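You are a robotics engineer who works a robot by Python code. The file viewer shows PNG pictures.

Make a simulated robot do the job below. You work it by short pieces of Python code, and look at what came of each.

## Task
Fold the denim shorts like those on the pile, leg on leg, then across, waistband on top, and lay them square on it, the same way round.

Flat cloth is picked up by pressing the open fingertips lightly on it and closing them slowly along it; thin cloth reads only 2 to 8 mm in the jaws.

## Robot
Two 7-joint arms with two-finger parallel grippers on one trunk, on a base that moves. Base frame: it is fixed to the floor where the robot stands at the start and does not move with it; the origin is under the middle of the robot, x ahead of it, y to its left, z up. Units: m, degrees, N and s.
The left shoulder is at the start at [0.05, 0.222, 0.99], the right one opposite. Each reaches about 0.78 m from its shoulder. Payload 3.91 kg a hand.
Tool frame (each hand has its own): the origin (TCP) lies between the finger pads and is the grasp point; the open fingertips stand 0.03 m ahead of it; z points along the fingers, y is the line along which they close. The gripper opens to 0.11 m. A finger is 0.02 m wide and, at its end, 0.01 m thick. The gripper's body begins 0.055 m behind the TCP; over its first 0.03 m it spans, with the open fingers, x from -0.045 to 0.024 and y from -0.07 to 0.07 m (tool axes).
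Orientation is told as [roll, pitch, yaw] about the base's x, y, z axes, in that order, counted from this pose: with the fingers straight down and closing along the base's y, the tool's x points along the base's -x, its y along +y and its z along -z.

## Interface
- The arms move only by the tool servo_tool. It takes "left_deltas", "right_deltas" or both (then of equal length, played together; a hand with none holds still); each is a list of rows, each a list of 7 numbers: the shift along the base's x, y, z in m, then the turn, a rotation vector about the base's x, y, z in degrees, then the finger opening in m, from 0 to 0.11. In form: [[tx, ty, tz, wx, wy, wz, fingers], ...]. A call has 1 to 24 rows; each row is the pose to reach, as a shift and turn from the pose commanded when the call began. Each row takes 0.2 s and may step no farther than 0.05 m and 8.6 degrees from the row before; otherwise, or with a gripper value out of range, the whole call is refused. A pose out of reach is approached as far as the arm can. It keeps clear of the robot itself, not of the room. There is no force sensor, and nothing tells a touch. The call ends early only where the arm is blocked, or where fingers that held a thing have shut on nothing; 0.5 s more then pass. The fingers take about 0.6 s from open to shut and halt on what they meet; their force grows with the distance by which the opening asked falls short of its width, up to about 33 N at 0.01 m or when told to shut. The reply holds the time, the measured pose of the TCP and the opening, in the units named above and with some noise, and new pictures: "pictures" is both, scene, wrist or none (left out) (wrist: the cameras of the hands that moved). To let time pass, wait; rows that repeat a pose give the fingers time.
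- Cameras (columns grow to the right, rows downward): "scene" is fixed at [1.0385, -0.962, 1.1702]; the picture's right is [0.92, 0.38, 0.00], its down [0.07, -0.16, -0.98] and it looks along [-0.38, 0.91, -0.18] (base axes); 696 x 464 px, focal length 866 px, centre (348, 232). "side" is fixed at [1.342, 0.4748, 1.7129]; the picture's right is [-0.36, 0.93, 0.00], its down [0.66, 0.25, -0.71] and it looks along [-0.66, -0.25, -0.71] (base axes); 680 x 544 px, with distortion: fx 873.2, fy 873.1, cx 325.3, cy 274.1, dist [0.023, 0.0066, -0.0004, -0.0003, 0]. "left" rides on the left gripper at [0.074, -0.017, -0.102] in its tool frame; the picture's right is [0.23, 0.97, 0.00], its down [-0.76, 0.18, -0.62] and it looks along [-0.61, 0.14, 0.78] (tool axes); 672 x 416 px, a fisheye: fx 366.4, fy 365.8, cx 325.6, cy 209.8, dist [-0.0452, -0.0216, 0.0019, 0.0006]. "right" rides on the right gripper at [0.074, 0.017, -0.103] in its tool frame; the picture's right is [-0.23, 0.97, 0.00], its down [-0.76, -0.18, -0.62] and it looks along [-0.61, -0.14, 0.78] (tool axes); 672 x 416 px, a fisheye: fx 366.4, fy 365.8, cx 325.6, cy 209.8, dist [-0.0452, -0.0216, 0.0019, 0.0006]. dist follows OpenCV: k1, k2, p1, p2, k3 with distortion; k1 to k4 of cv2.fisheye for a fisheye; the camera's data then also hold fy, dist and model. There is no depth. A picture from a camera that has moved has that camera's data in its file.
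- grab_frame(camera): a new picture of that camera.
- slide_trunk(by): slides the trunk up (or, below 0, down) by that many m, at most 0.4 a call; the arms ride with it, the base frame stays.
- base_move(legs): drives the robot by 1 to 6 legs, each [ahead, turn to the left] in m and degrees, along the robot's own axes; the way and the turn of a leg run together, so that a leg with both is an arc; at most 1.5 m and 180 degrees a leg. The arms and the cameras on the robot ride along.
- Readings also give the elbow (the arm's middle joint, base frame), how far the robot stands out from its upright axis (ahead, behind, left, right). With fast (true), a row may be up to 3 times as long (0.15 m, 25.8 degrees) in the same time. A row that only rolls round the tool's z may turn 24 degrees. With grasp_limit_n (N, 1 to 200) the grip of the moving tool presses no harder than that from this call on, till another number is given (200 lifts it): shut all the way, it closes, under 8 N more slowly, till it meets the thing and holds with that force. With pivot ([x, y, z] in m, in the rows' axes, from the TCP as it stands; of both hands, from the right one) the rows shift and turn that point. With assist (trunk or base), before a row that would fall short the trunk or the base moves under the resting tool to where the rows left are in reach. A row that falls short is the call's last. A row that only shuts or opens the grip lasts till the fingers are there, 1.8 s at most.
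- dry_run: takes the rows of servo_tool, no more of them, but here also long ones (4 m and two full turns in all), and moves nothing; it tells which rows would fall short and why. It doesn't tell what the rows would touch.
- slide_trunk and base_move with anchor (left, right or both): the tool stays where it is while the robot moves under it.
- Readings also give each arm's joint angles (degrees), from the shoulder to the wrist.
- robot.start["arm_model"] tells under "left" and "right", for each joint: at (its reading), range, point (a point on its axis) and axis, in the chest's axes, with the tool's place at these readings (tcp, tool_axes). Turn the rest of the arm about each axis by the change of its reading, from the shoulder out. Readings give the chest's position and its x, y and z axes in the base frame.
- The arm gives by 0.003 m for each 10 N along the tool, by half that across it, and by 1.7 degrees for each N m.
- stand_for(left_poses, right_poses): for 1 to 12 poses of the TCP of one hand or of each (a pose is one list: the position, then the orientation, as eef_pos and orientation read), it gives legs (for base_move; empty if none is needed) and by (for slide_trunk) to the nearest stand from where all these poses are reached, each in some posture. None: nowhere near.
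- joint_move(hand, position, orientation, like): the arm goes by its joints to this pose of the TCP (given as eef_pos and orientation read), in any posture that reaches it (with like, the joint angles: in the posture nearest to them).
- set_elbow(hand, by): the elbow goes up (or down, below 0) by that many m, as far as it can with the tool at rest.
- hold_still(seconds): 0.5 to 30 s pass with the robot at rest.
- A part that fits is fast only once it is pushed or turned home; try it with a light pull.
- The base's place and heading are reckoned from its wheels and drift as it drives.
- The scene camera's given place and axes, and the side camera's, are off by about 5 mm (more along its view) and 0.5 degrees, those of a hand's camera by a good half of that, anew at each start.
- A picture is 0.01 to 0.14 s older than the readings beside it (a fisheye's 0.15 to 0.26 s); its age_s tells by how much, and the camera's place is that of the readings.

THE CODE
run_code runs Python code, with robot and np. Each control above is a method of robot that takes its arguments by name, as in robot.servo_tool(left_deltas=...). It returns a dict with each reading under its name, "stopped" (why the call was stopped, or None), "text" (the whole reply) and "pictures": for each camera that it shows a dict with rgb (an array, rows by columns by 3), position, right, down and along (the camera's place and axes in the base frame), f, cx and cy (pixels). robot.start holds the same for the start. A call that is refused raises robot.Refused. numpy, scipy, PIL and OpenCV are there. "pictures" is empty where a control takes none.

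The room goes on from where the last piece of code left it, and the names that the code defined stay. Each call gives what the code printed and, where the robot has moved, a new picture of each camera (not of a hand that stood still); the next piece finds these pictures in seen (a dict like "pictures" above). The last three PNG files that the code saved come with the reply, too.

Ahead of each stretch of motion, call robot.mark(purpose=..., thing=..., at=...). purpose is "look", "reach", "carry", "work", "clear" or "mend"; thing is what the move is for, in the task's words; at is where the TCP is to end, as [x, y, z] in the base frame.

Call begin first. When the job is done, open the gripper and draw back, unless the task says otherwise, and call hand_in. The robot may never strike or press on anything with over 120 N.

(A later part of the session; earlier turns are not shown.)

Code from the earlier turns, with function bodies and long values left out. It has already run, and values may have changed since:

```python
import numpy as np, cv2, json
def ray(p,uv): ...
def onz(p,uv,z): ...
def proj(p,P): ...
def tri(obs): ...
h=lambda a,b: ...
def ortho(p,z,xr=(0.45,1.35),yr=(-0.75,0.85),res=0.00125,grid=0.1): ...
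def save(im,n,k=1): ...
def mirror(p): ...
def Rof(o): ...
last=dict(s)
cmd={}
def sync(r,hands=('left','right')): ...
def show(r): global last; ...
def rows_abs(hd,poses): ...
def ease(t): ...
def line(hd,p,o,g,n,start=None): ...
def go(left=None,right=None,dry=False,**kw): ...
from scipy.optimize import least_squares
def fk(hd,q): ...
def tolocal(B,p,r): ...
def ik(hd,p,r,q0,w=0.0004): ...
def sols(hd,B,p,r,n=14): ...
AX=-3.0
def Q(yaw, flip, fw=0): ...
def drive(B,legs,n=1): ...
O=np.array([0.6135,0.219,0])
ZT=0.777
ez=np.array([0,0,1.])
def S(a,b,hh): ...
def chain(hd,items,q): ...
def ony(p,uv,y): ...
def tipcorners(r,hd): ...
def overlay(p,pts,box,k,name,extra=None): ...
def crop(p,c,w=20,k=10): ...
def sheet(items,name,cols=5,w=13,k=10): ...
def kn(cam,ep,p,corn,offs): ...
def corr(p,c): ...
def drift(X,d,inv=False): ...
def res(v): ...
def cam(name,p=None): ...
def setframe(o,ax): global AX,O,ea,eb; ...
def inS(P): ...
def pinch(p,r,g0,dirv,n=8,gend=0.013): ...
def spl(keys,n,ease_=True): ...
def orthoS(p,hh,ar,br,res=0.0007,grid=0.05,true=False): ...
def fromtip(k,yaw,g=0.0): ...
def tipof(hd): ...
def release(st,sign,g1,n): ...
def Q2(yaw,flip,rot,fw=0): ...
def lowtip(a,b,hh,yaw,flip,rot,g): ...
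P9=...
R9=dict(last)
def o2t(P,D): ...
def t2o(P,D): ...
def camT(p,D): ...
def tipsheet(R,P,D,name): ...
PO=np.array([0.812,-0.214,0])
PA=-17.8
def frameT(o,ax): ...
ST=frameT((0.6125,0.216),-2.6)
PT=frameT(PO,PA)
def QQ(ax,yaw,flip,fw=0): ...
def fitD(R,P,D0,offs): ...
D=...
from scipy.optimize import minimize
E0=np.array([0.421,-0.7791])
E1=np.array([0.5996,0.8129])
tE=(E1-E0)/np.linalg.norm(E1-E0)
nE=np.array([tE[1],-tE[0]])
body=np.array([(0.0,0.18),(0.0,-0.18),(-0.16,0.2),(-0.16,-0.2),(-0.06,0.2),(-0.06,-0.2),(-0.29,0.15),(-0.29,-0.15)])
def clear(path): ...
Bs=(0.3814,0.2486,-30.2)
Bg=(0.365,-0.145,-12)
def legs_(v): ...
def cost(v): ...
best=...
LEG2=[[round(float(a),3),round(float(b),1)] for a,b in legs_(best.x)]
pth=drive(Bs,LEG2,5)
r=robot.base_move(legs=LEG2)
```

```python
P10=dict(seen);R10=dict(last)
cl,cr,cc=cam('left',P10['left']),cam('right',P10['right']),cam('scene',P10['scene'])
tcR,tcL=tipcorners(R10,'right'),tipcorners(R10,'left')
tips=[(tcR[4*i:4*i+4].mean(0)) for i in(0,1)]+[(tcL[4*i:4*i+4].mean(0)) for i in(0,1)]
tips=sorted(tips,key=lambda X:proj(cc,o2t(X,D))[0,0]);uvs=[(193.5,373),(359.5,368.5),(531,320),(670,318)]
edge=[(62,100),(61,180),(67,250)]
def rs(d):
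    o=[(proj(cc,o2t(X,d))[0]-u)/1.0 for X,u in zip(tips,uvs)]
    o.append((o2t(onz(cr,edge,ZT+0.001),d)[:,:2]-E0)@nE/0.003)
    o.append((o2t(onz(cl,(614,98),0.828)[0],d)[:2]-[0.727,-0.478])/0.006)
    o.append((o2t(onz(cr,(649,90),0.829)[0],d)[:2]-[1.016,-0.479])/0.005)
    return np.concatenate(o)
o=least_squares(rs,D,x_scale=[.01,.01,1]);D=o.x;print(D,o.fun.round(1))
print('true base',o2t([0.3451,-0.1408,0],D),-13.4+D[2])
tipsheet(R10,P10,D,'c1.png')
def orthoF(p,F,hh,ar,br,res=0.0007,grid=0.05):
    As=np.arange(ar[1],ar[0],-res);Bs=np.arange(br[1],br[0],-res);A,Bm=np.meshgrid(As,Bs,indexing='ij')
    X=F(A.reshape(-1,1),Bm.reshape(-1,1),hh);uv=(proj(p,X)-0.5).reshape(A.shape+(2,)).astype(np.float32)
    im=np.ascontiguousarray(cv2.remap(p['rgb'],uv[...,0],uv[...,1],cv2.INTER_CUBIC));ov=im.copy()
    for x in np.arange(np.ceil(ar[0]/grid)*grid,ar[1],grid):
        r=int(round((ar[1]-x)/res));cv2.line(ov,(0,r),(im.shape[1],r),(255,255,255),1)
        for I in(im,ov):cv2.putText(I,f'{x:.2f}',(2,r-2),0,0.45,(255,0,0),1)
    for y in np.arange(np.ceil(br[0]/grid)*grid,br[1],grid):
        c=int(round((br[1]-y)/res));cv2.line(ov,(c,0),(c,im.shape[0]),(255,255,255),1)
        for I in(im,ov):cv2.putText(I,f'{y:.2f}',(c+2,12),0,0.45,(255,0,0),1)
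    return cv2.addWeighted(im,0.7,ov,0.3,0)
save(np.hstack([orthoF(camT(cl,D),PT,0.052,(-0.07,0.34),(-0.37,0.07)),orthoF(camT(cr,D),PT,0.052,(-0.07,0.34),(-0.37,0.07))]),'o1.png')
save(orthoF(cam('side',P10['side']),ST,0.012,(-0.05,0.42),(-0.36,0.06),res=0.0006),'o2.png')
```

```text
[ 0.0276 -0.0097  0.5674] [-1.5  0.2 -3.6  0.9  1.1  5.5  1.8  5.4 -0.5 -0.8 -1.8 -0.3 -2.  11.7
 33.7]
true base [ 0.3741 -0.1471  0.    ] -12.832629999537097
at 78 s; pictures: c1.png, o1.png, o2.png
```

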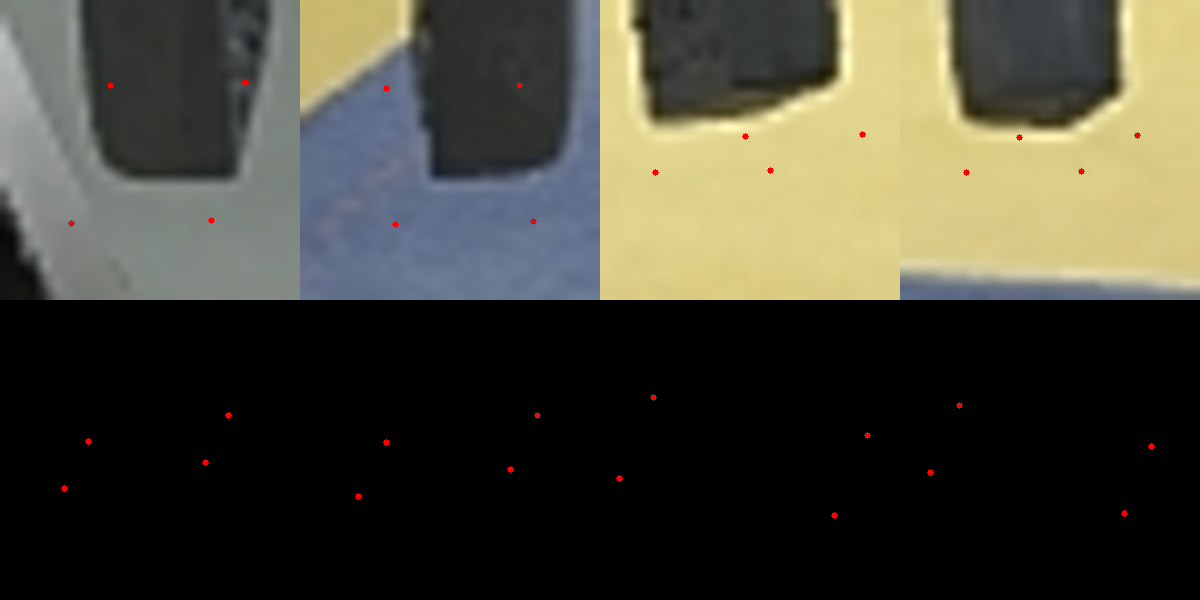

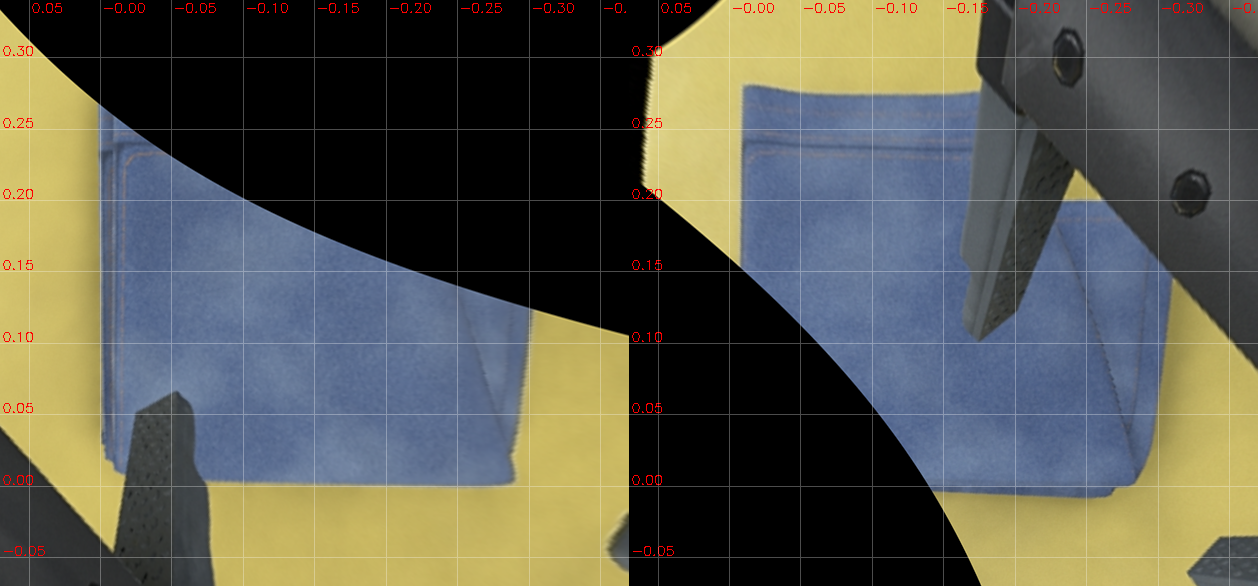

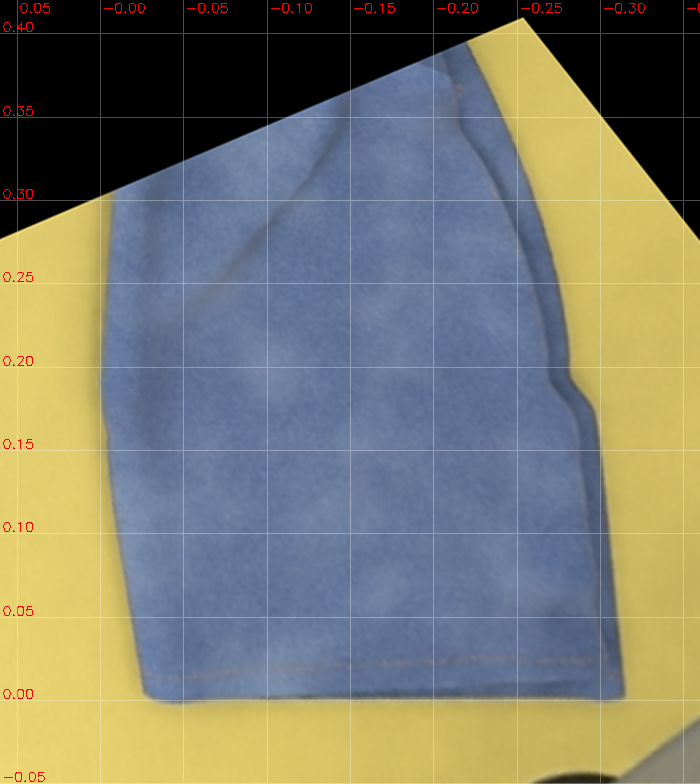

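```python
uvs=[(193.5,370),(359.5,365.5),(531,320),(670,318)]
def rs(d):
    o=[(proj(cc,o2t(X,d))[0]-u)/np.array([1.5,5]) for X,u in zip(tips,uvs)]
    o.append((o2t(onz(cr,edge,ZT+0.001),d)[:,:2]-E0)@nE/0.003)
    o.append((o2t(onz(cl,(614,98),0.828)[0],d)[:2]-[0.727,-0.478])/0.005)
    o.append((o2t(onz(cr,(649,90),0.829)[0],d)[:2]-[1.077,-0.298])/0.004)
    return np.concatenate(o)
o=least_squares(rs,D,x_scale=[.01,.01,1]);D=o.x;print(D,o.fun.round(1))
print('true base',o2t([0.3451,-0.1408,0],D),-13.4+D[2])
print('fold_out tri',tri([(camT(cl,D),(614,98)),(camT(cr,D),(284,166))]))
setframe(t2o([0.6125,0.216,0],D),-2.6-D[2]);print(O,AX)
PAo=PA-D[2];PF=frameT(t2o(PO,D),PAo)
save(np.hstack([orthoF(cl,PF,0.052,(-0.07,0.34),(-0.37,0.07)),orthoF(cr,PF,0.052,(-0.07,0.34),(-0.37,0.07))]),'o1.png')
AF=0.203;BL,BR=-0.048,-0.237;FL=17
preL=(S(AF,BL+0.02,0.12),Q(90,-FL),0.085);preR=(S(AF,BR-0.025,0.12),Q(-90,FL),0.085)
N=16
TL=line('left',*preL,N);TR=line('right',*preR,N)
# keep high until past the pile
def hump(T,hh): return [(p+ez*hh*np.sin(np.pi*(i+1)/len(T)),r,g) for i,(p,r,g) in enumerate(T)]
TL=hump(TL,0.03);TR=hump(TR,0.03)
gL=(S(AF,BL,0.04),Q(90,-FL),0.085);gR=(S(AF,BR,0.04),Q(-90,FL),0.085)
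r=go(left=TL+line('left',*gL,4,start=preL),right=TR+line('right',*gR,4,start=preR),dry=True)
```

```text
[ 0.0225 -0.0148  1.3423] [ 1.6  0.3 -0.5  0.3  0.2  0.6 -0.7  0.5 -0.1  0.  -0.4 -0.1 -1.5 -0.9
 -0.9]
true base [ 0.3708 -0.1475  0.    ] -12.05771704834699
fold_out tri (array([ 0.7333, -0.4802,  0.8353]), [0.0014, 0.0014])
[0.5953 0.2169 0.    ] -3.9422829516530107
every row is in reach
at 78 s; pictures: scene, side, o1.png
```

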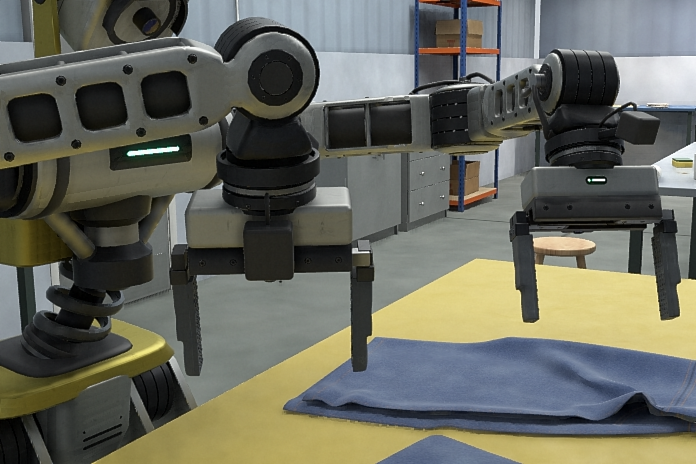

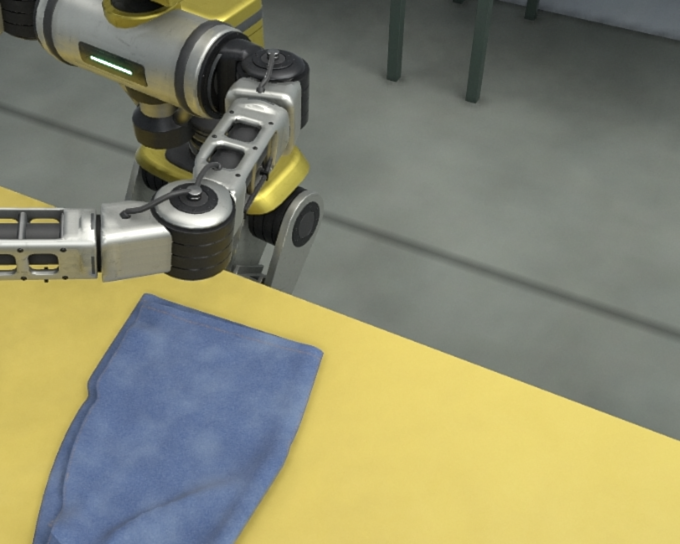

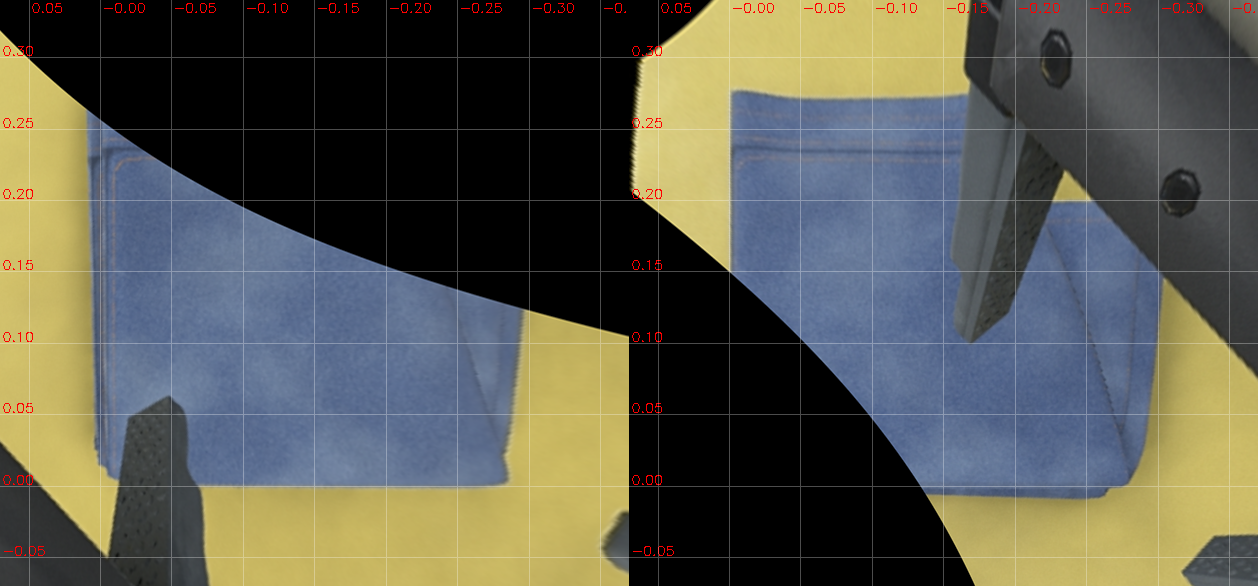

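```python
robot.mark(purpose='reach',thing='cross-fold line of the denim shorts',at=[float(x) for x in gR[0]])
r=go(left=TL,right=TR,pictures='none')
P11={n:robot.grab_frame(camera=n)['pictures'][n] for n in('side','left','right','scene')}
save(np.hstack([orthoS(cam('left',P11['left']),0.013,(-0.05,0.52),(-0.38,0.08)),orthoS(cam('right',P11['right']),0.013,(-0.05,0.52),(-0.38,0.08))]),'o1.png')
```

```text
stopped: None t 81.4
left [0.7954, 0.1756, 0.8964] [0.1, 17.3, 86.1] gap 0.085 J [78.7, 89.7, -80.8, 104.0, -74.5, 81.2, -67.8] elb [0.535, 0.348, 1.088]
right [0.7801, -0.0588, 0.8963] [0.0, 17.1, -93.8] gap 0.085 J [91.0, -9.5, -93.5, 69.9, -81.6, 70.8, -21.5] elb [0.641, -0.369, 1.093]
base [0.3445, -0.1426, -13.4] chest [0.3454, -0.141, 1.0891] [-0.331, 0.151]
at 81 s; pictures: scene, right, left, side, o1.png
```

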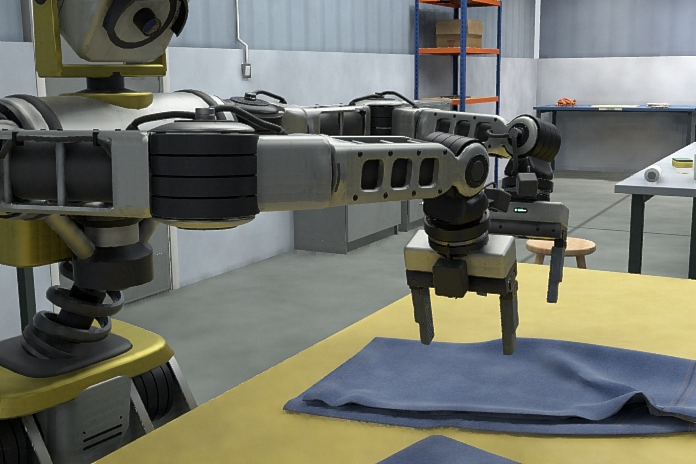

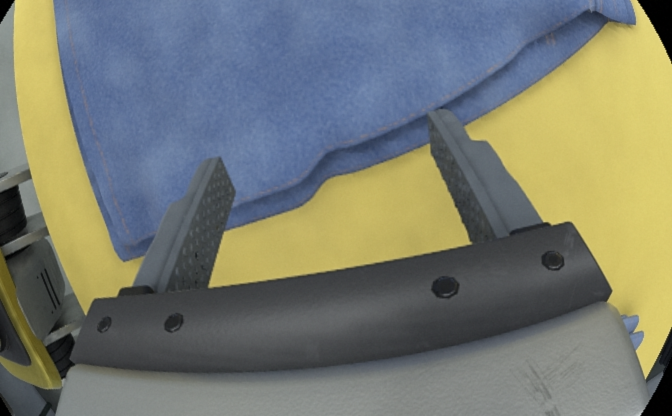

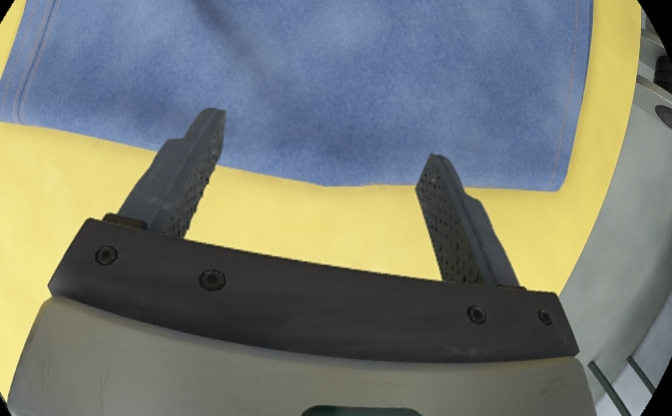

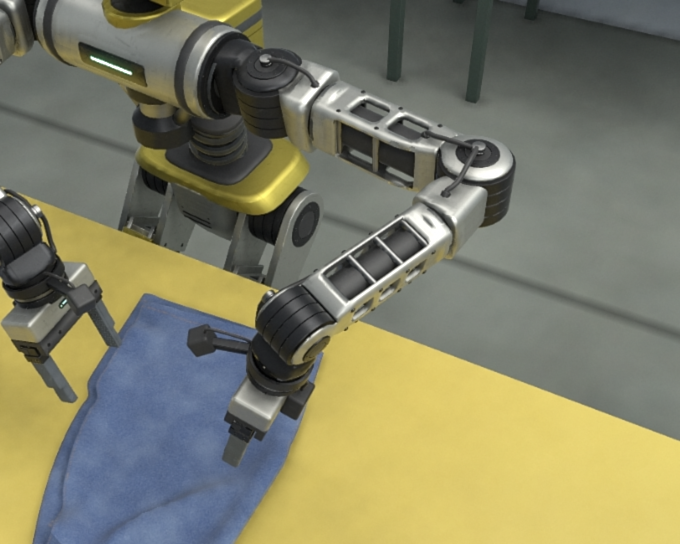

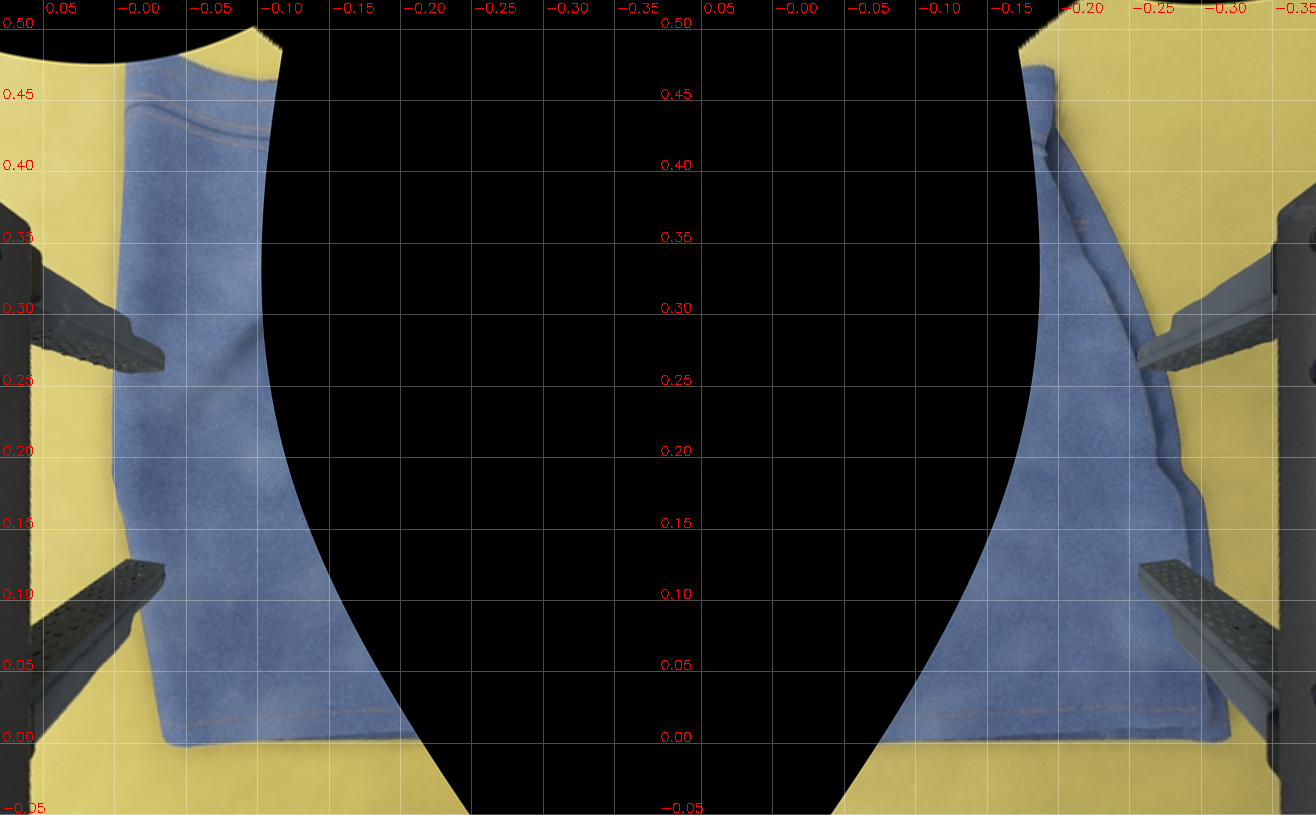

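```python
A=line('left',gL[0]+ez*0.014,gL[1],0.085,4);A+=line('left',*gL,3,start=A[-1])
B=line('right',gR[0]+ez*0.014,gR[1],0.085,4);B+=line('right',*gR,3,start=B[-1])
r=go(left=A,right=B,pictures='none');print(r['left_eef_pos']-cmd['left'][0],r['right_eef_pos']-cmd['right'][0])
```

```text
stopped: None t 83.2
left [0.7949, 0.155, 0.8176] [0.0, 17.2, 86.1] gap 0.085 J [70.1, 85.7, -86.1, 103.7, -78.9, 67.4, -67.2] elb [0.553, 0.342, 1.076]
right [0.782, -0.0334, 0.8179] [0.1, 17.2, -93.8] gap 0.085 J [82.4, -15.8, -99.2, 60.9, -86.0, 64.4, -24.3] elb [0.636, -0.336, 1.049]
base [0.3445, -0.1426, -13.4] chest [0.3452, -0.141, 1.0892] [-0.331, 0.151]
[ 0.0004 -0.0001  0.0006] [0.0005 0.0001 0.0009]
at 83 s; pictures: scene, right, left, side
```

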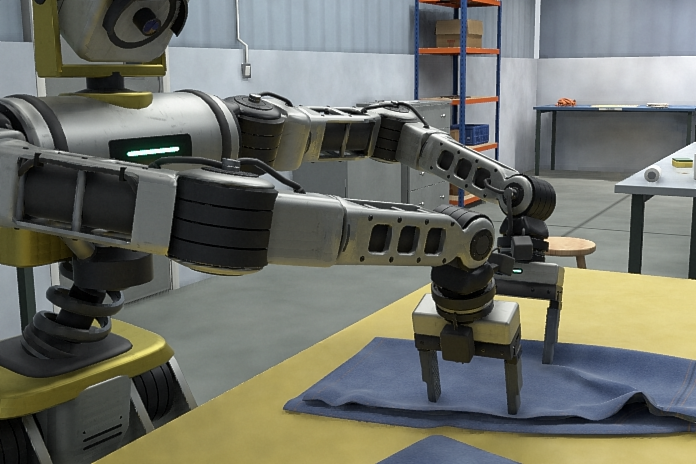

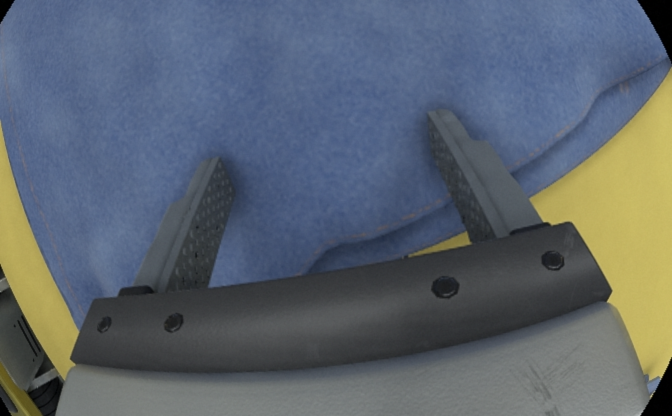

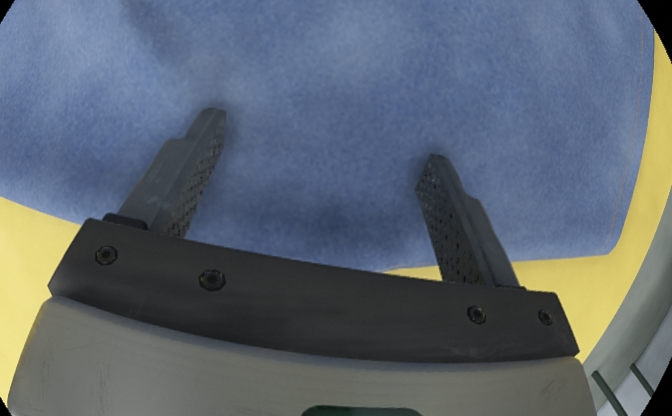

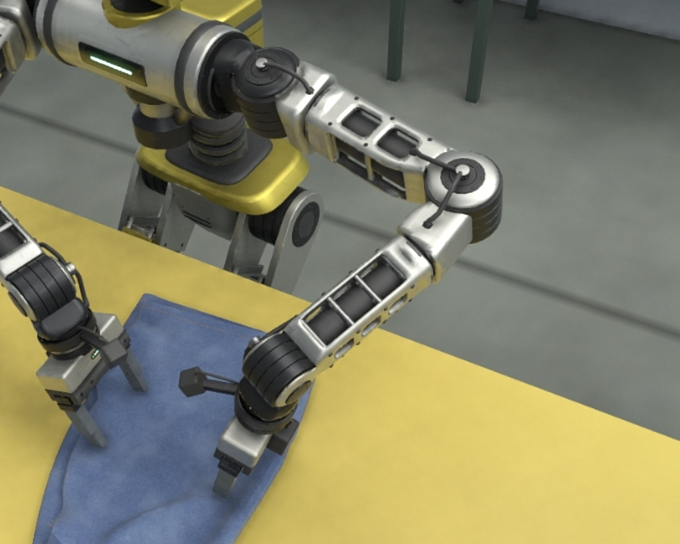

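```python
def closeT(g_):
    p=g_[0]-ez*0.0032;T=[(p,g_[1],0.085)]*2
    T+=[(p,g_[1],g) for g in np.linspace(0.085,0.022,13)[1:]]
    return T+[(p,g_[1],0.0)]*2
robot.mark(purpose='work',thing='cross-fold line of the denim shorts',at=[float(x) for x in gR[0]])
r=go(left=closeT(gL),right=closeT(gR),pictures='none');print(r['left_eef_pos']-cmd['left'][0],r['right_eef_pos']-cmd['right'][0])
P12={n:robot.grab_frame(camera=n)['pictures'][n] for n in('side','left','right','scene')}
save(P12['scene']['rgb'][310:464,300:696],'c1.png',3.3)
```

```text
stopped: None t 90.7
left [0.7956, 0.154, 0.8186] [-0.5, 17.4, 86.1] gap 0.0106 J [69.6, 85.8, -85.6, 103.7, -78.9, 66.9, -67.2] elb [0.553, 0.342, 1.076]
right [0.7811, -0.033, 0.8175] [0.1, 17.0, -93.7] gap 0.0124 J [82.4, -16.1, -99.3, 60.6, -86.0, 64.6, -24.2] elb [0.636, -0.334, 1.049]
base [0.3445, -0.1426, -13.4] chest [0.3444, -0.1414, 1.0892] [-0.331, 0.151]
[ 0.0011 -0.0011  0.0048] [-0.0004  0.0005  0.0037]
at 91 s; pictures: scene, right, left, side, c1.png
```

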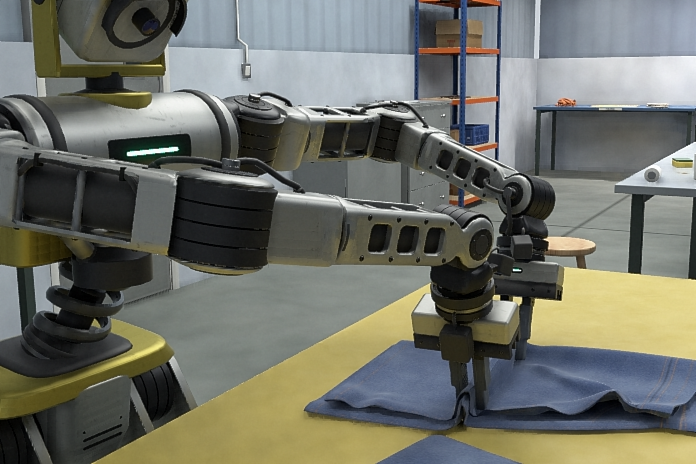

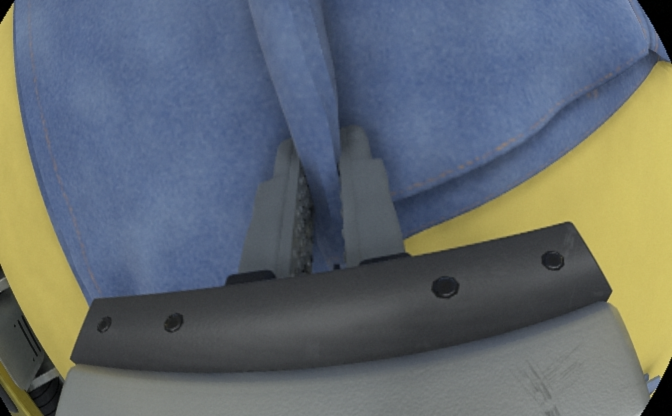

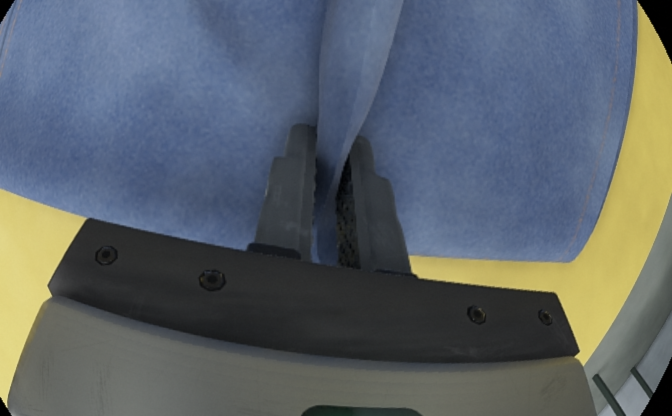

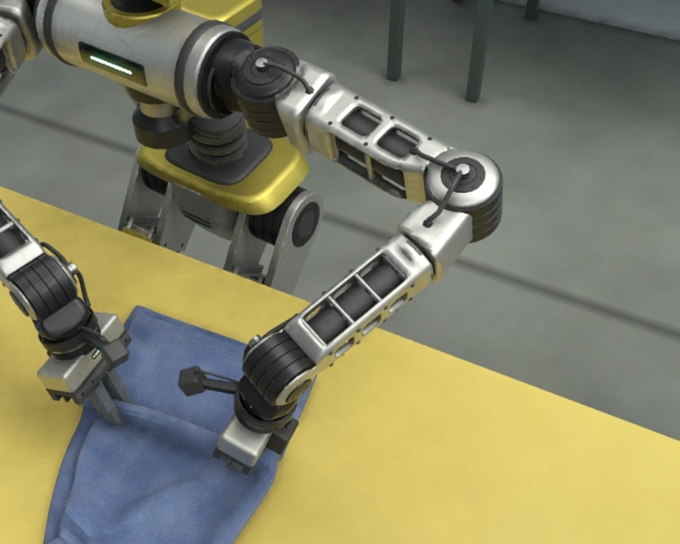

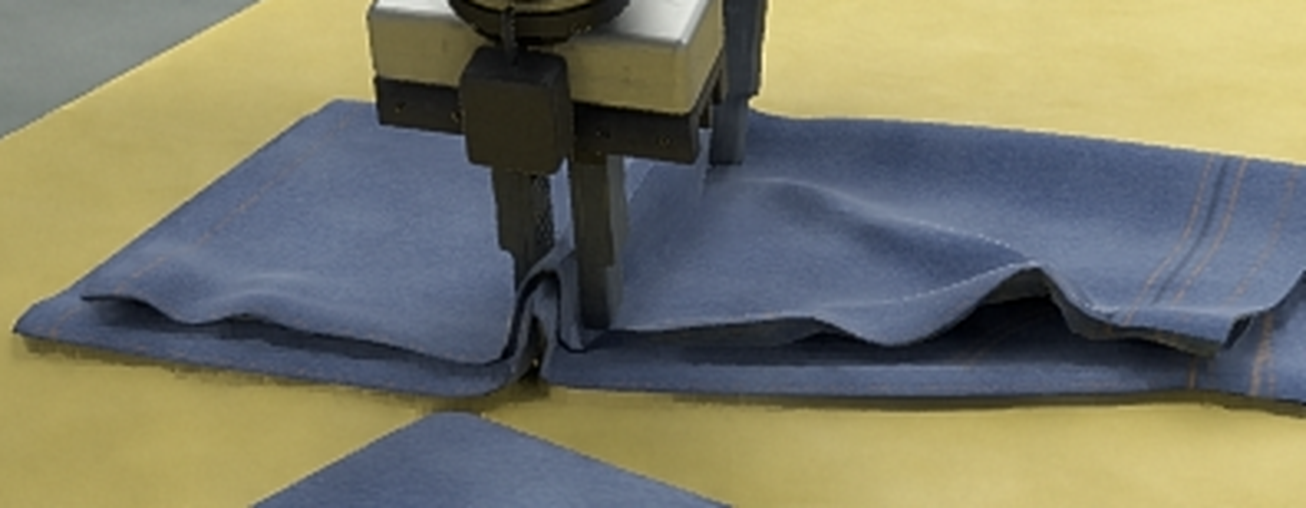

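```python
def both(keysF,n,g=0.0):
    # keys: x,y,z of the inner (centre-fold) end of the fold line, heading, forward lean
    TLl,TRr=[],[]
    for k in spl(keysF,n):
        e2=np.array([-np.sin(np.radians(k[3])),np.cos(np.radians(k[3])),0])
        TLl.append((k[:3]+BL*e2,QQ(k[3],90,-FL,k[4]),g));TRr.append((k[:3]+BR*e2,QQ(k[3],-90,FL,k[4]),g))
    return TLl,TRr
k0=(*S(AF,0,0.04),AX,0);k1=(*S(AF+0.005,0,0.20),AX,0);k2=(*S(AF+0.015,-0.005,0.355),AX,8)
A,B=both([k0,k1,k2],14)
# later stages, for the reach test only
k3=(*((S(AF,0,0.38)+PF(0.25,0,0.38))/2),(AX+PAo)/2,30);k4=(*PF(0.255,0,0.345),PAo,48)
A2,B2_=both([k2,k3,k4],5);A3,B3_=both([k4,(*PF(0.12,0,0.22),PAo,48),(*PF(0.0,0,0.095),PAo,45)],6)
r=go(left=A[1::2]+A2+A3,right=B[1::2]+B2_+B3_,dry=True)
robot.mark(purpose='work',thing='fold the shorts across',at=[float(x) for x in B[-1][0]])
r=go(left=A,right=B,pictures='none')
```

```text
every row is in reach
stopped: None t 97.4
left [0.8093, 0.1492, 1.132] [-8.0, 16.9, 83.8] gap 0.009 J [105.3, 74.6, -64.2, 93.0, -70.7, 114.1, -53.3] elb [0.599, 0.317, 1.125]
right [0.7961, -0.0389, 1.1323] [8.3, 16.8, -91.5] gap 0.012 J [115.8, -19.1, -77.3, 47.3, -73.0, 90.2, -28.7] elb [0.608, -0.313, 1.214]
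base [0.3445, -0.1426, -13.4] chest [0.3457, -0.1407, 1.0909] [-0.331, 0.151]
at 97 s; pictures: scene, right, left, side
```

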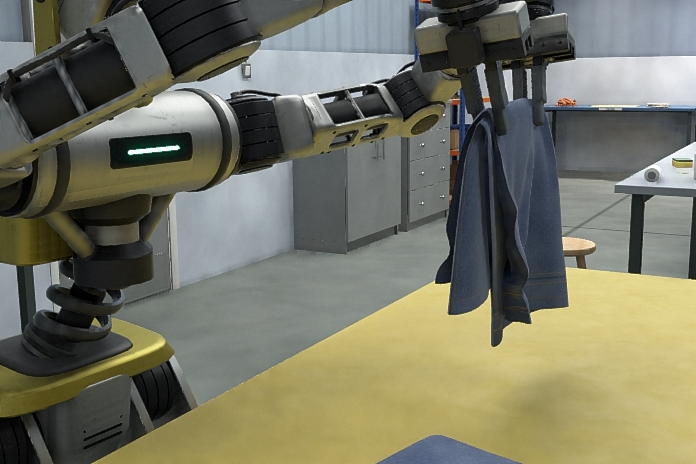

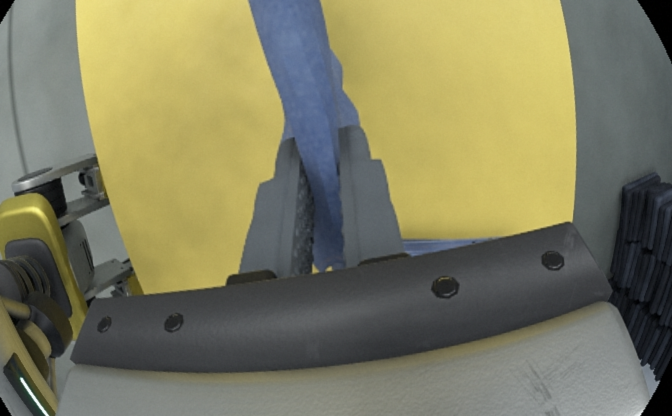

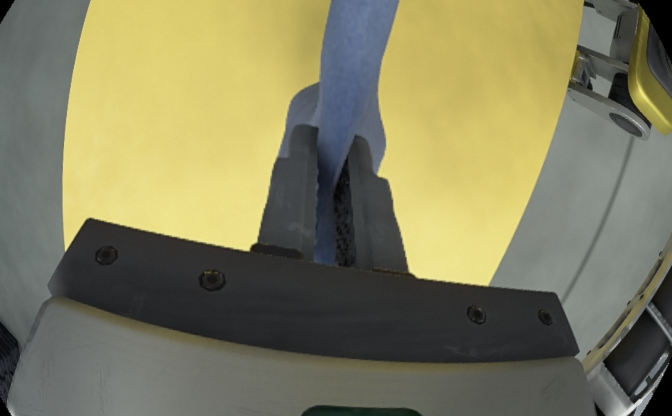

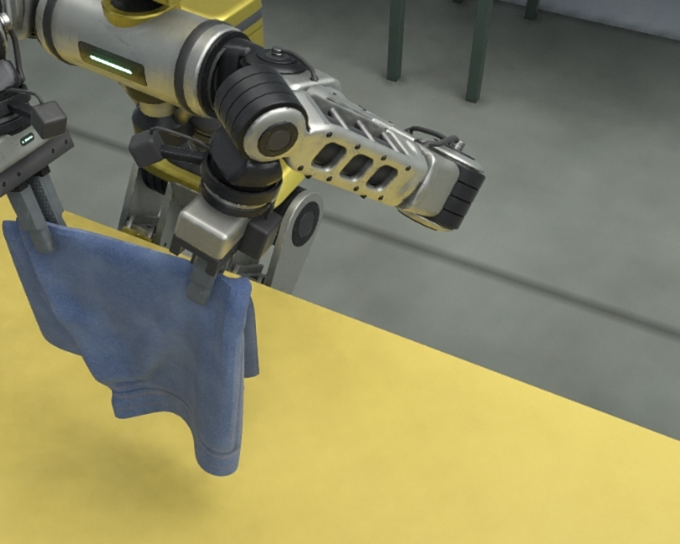

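```python
P13=dict(seen);cc,cs=cam('scene',P13['scene']),cam('side',P13['side'])
save(P13['scene']['rgb'][70:360,410:600],'c1.png',3.6);save(P13['side']['rgb'][200:490,0:280],'c2.png',3.6)
def inST(P): return inS(t2o(P,D))
for n,a,b in[('waist centre',(566,305),(228,474)),('waist outer top leg',(530,322),(117,417))]:
    X,e=tri([(cc,a),(cs,b)]);print(n,inST(X),e)
def onb(p,uv,b):
    d=ray(p,uv)[0];o=p['position'];a0,a1=inST(o),inST(o+d);return a0+(a1-a0)*(b-a0[1])/(a1[1]-a0[1])
print('waist outer low leg',onb(cc,(496,346),-0.20),'hem outer (inner layer)',onb(cc,(449,315),-0.315),'hem outer (outer layer)',onb(cc,(436,283),-0.30))
print(inS(last['left_eef_pos']),inS(last['right_eef_pos']))
```

```text
waist centre [ 0.2694 -0.0274  0.0892] [0.0018, 0.0018]
waist outer top leg [ 0.2578 -0.177   0.104 ] [0.0, 0.0]
waist outer low leg [ 0.2237 -0.2     0.0769] hem outer (inner layer) [ 0.2032 -0.315   0.1427] hem outer (outer layer) [ 0.1832 -0.3     0.1721]
[ 0.2182 -0.0528  0.355 ] [ 0.2179 -0.2414  0.3553]
at 97 s; pictures: c1.png, c2.png
```

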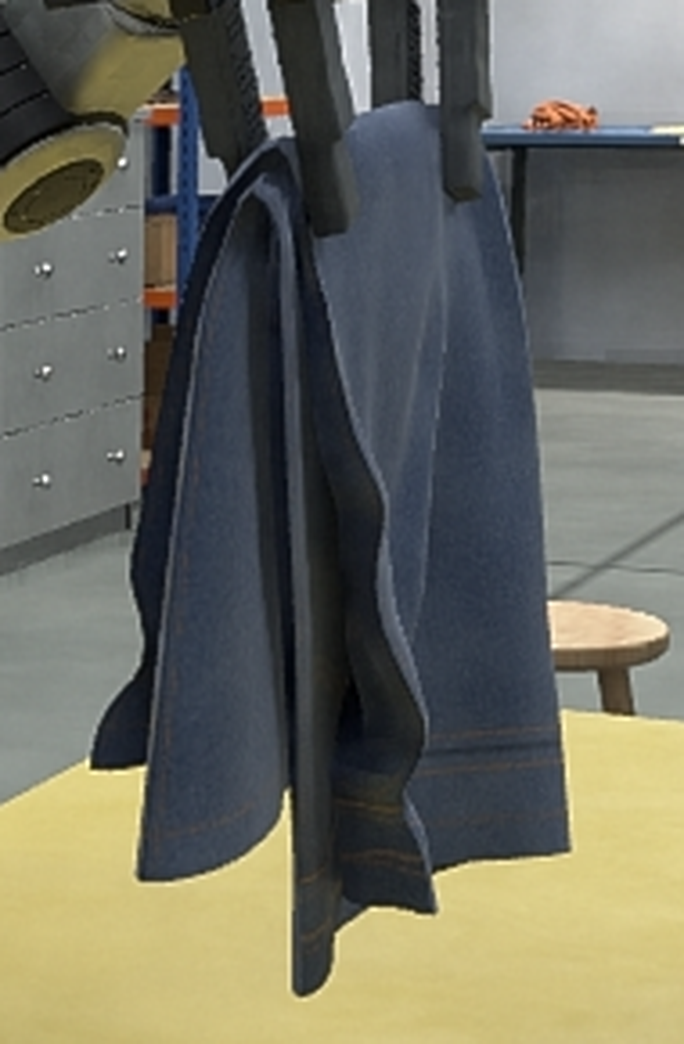

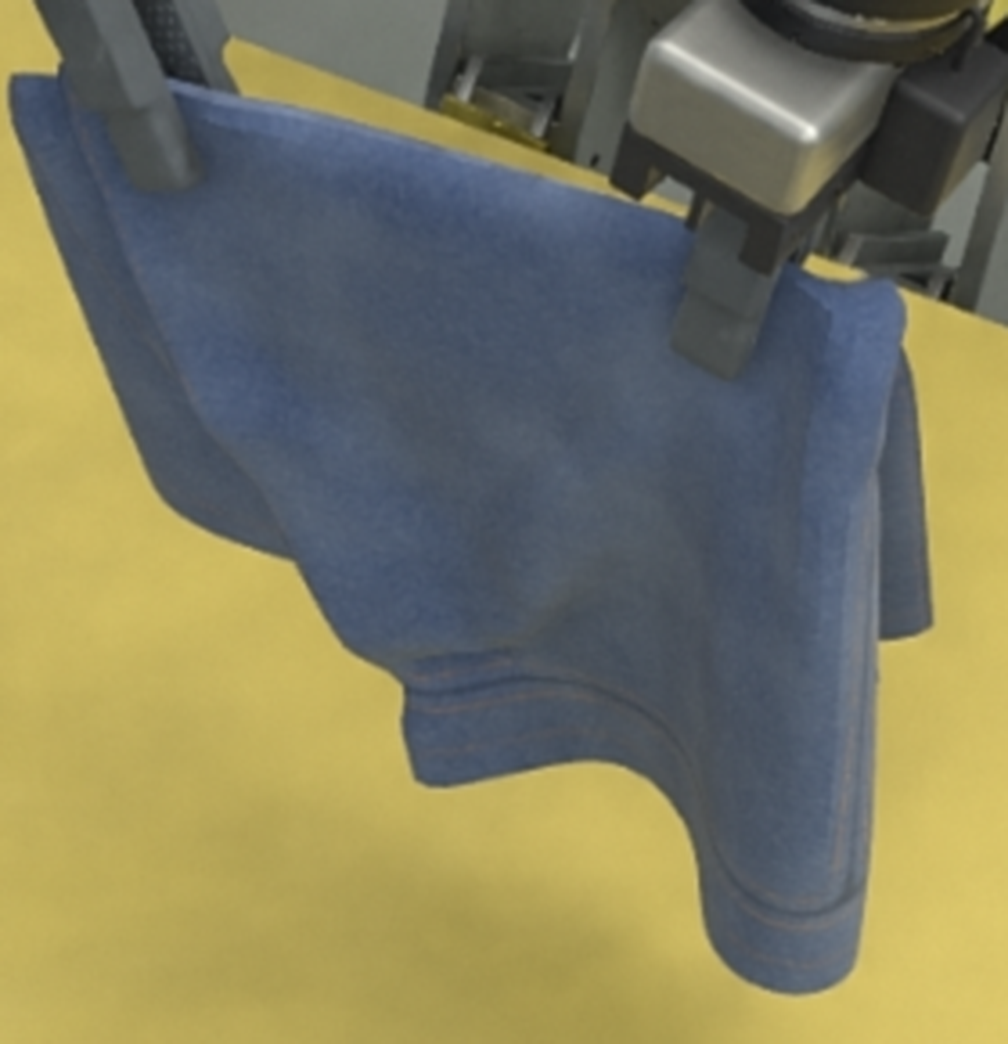

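```python
k3=(*((S(AF+0.015,-0.005,0.372)+PF(0.26,0.003,0.372))/2),(AX+PAo)/2,30);k4=(*PF(0.26,0.003,0.352),PAo,48)
A,B=both([k2,k3,k4],20)
r=go(left=A,right=B,dry=True)
if 'every row is in reach' in r['text']:
    robot.mark(purpose='carry',thing='folded denim shorts',at=[float(x) for x in PF(0.01,BR,0.09)])
    r=go(left=A,right=B,pictures='none')
```

```text
every row is in reach
stopped: None t 104.9
left [1.0148, -0.3462, 1.1287] [-48.9, 11.3, 58.2] gap 0.0088 J [103.5, -8.0, -73.5, 25.5, -102.8, 58.7, -68.3] elb [0.707, -0.06, 1.163]
right [0.9541, -0.5238, 1.1283] [49.1, 11.4, -96.5] gap 0.0092 J [104.4, 36.6, -82.8, 63.4, -96.7, 60.2, -62.4] elb [0.541, -0.582, 1.154]
base [0.3445, -0.1426, -13.4] chest [0.3457, -0.1409, 1.0893] [-0.331, 0.151]
at 105 s; pictures: scene, right, left, side
```

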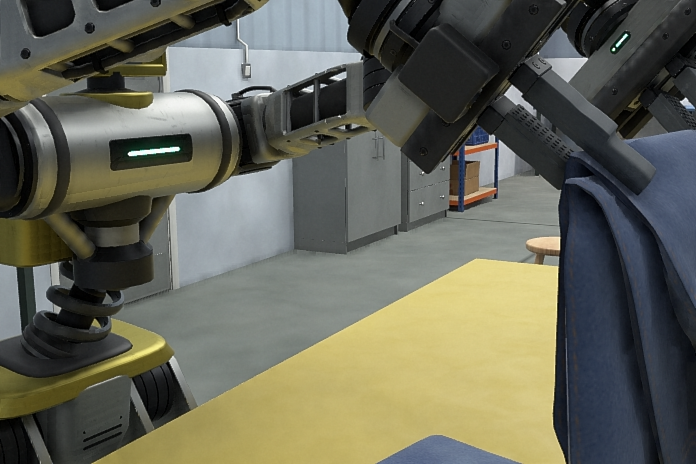

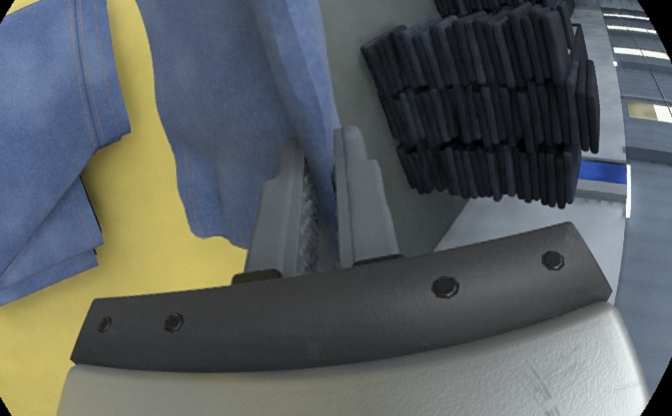

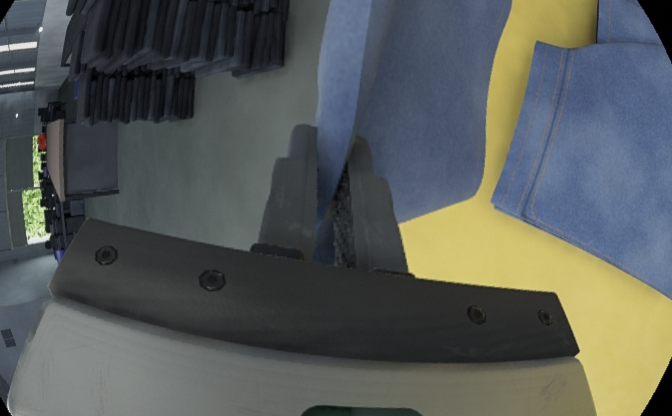

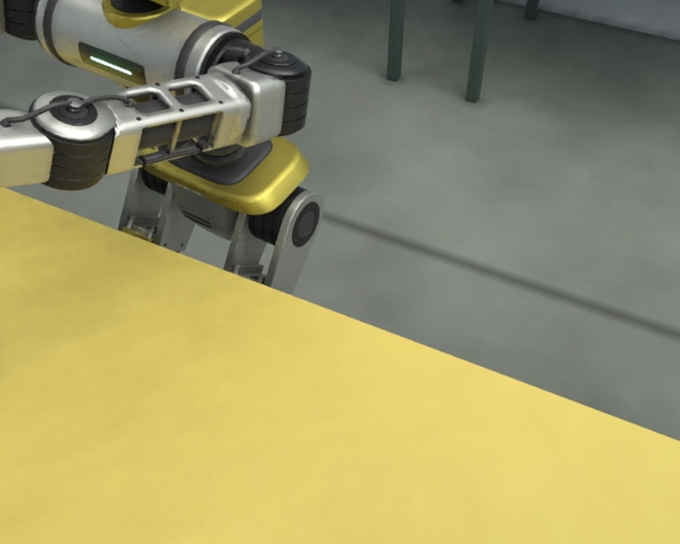

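```python
P14=dict(seen);cl,cr=cam('left',P14['left']),cam('right',P14['right'])
save(P14['scene']['rgb'][60:464,470:696],'c1.png',2.6)
PFo=PF(0,0,0);e1=PF(1,0,0)-PFo;e2=PF(0,1,0)-PFo
def inP(P): P=np.array(P)-PFo;return np.stack([P@e1,P@e2,P[...,2]],-1)
def onPb(p,uv,b):
    d=ray(p,uv)[0];o=p['position'];a0,a1=inP(o),inP(o+d);return a0+(a1-a0)*(b-a0[1])/(a1[1]-a0[1])
print('hem inner',onPb(cl,(478,197),-0.028),'hem outer',onPb(cr,(192,234),-0.295))
X,e=tri([(cl,(537,41)),(cr,(130,132))]);print('pile waist out',inP(X),e)
print('pile waist in',inP(onz(cl,(494,204),0.829)))
```

```text
hem inner [ 0.2581 -0.028   0.1779] hem outer [ 0.2742 -0.295   0.1405]
pile waist out [ 0.2697 -0.1903  0.0605] [0.0019, 0.0019]
pile waist in [[ 0.2726 -0.0018  0.052 ]]
at 105 s; pictures: c1.png
```

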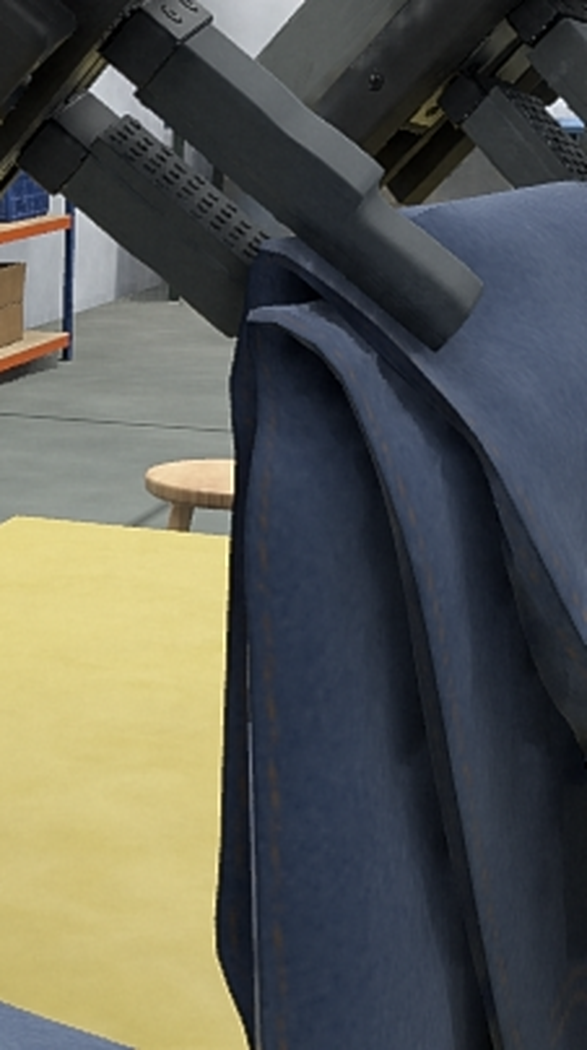

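```python
keys=[k4]+[(*PF(a,0.003,hh),PAo,f) for a,hh,f in[(0.238,0.30,48),(0.198,0.25,48),(0.14,0.215,48),(0.08,0.16,48),(0.025,0.108,48)]]
A,B=both(keys,20)
kE=(*PF(0.008,0.003,0.091),PAo,48);A2,B2_=both([keys[-1],kE],3)
r=go(left=A+A2,right=B+B2_,dry=True)
if 'every row is in reach' in r['text']:
    robot.mark(purpose='carry',thing='folded denim shorts',at=[float(x) for x in B2_[-1][0]])
    r=go(left=A,right=B,pictures='none')
```

```text
every row is in reach
stopped: None t 112.0
left [0.7937, -0.2689, 0.8851] [-49.1, 11.3, 58.3] gap 0.0088 J [77.4, 26.1, -93.6, 115.6, -151.7, 66.9, -1.2] elb [0.734, 0.111, 1.029]
right [0.732, -0.4466, 0.885] [49.2, 11.4, -96.6] gap 0.0092 J [77.9, 70.1, -96.5, 132.8, -151.8, 51.6, -6.7] elb [0.393, -0.661, 1.063]
base [0.3445, -0.1426, -13.4] chest [0.3456, -0.141, 1.09] [-0.331, 0.151]
at 112 s; pictures: scene, right, left, side
```

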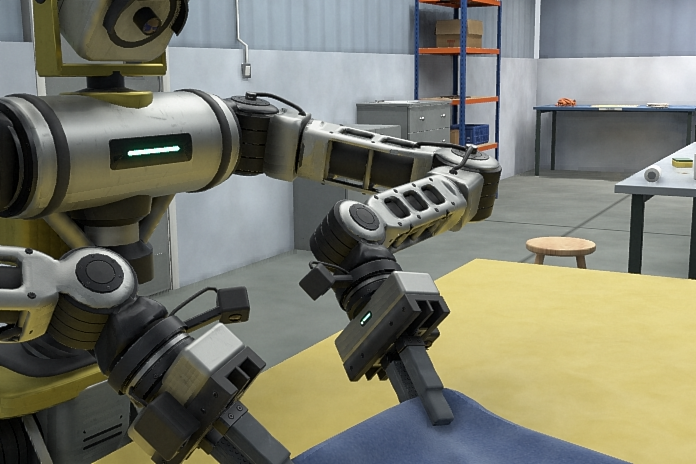

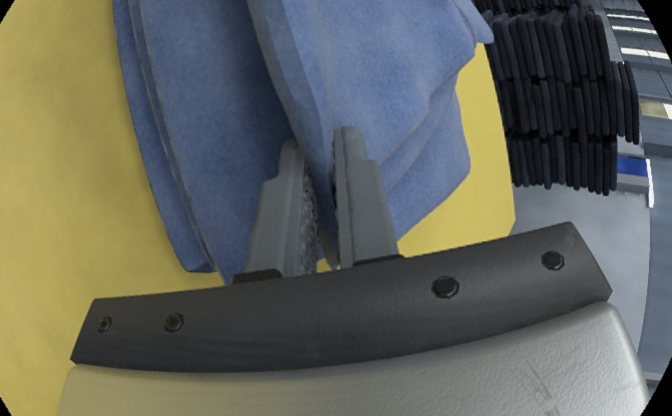

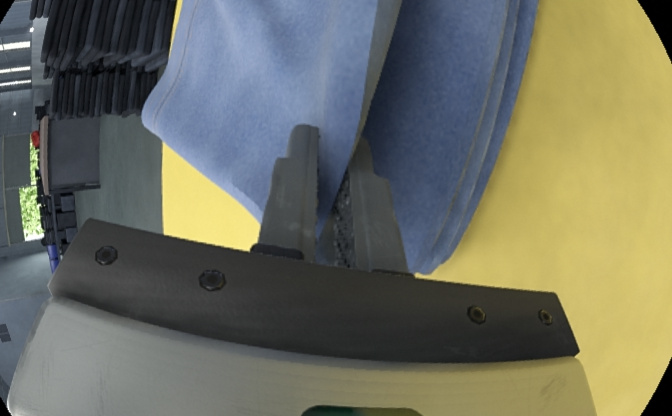

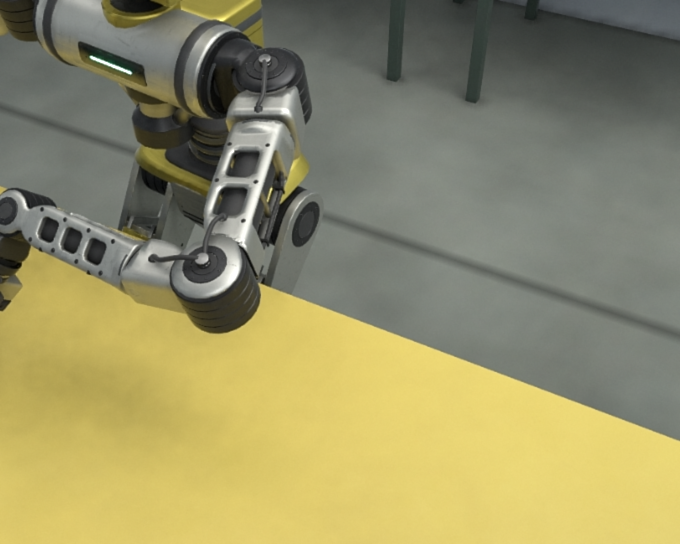

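```python
P15=dict(seen);cl,cr=cam('left',P15['left']),cam('right',P15['right'])
save(np.hstack([orthoF(cl,PF,0.078,(-0.07,0.36),(-0.37,0.1)),orthoF(cr,PF,0.072,(-0.07,0.36),(-0.37,0.1))]),'o1.png')
save(np.hstack([orthoF(cl,PF,0.053,(-0.07,0.36),(-0.37,0.1)),orthoF(cr,PF,0.053,(-0.07,0.36),(-0.37,0.1))]),'o2.png')
save(P15['right']['rgb'][0:290,300:560],'c1.png',3.5)
```

```text
at 112 s; pictures: o1.png, o2.png, c1.png
```

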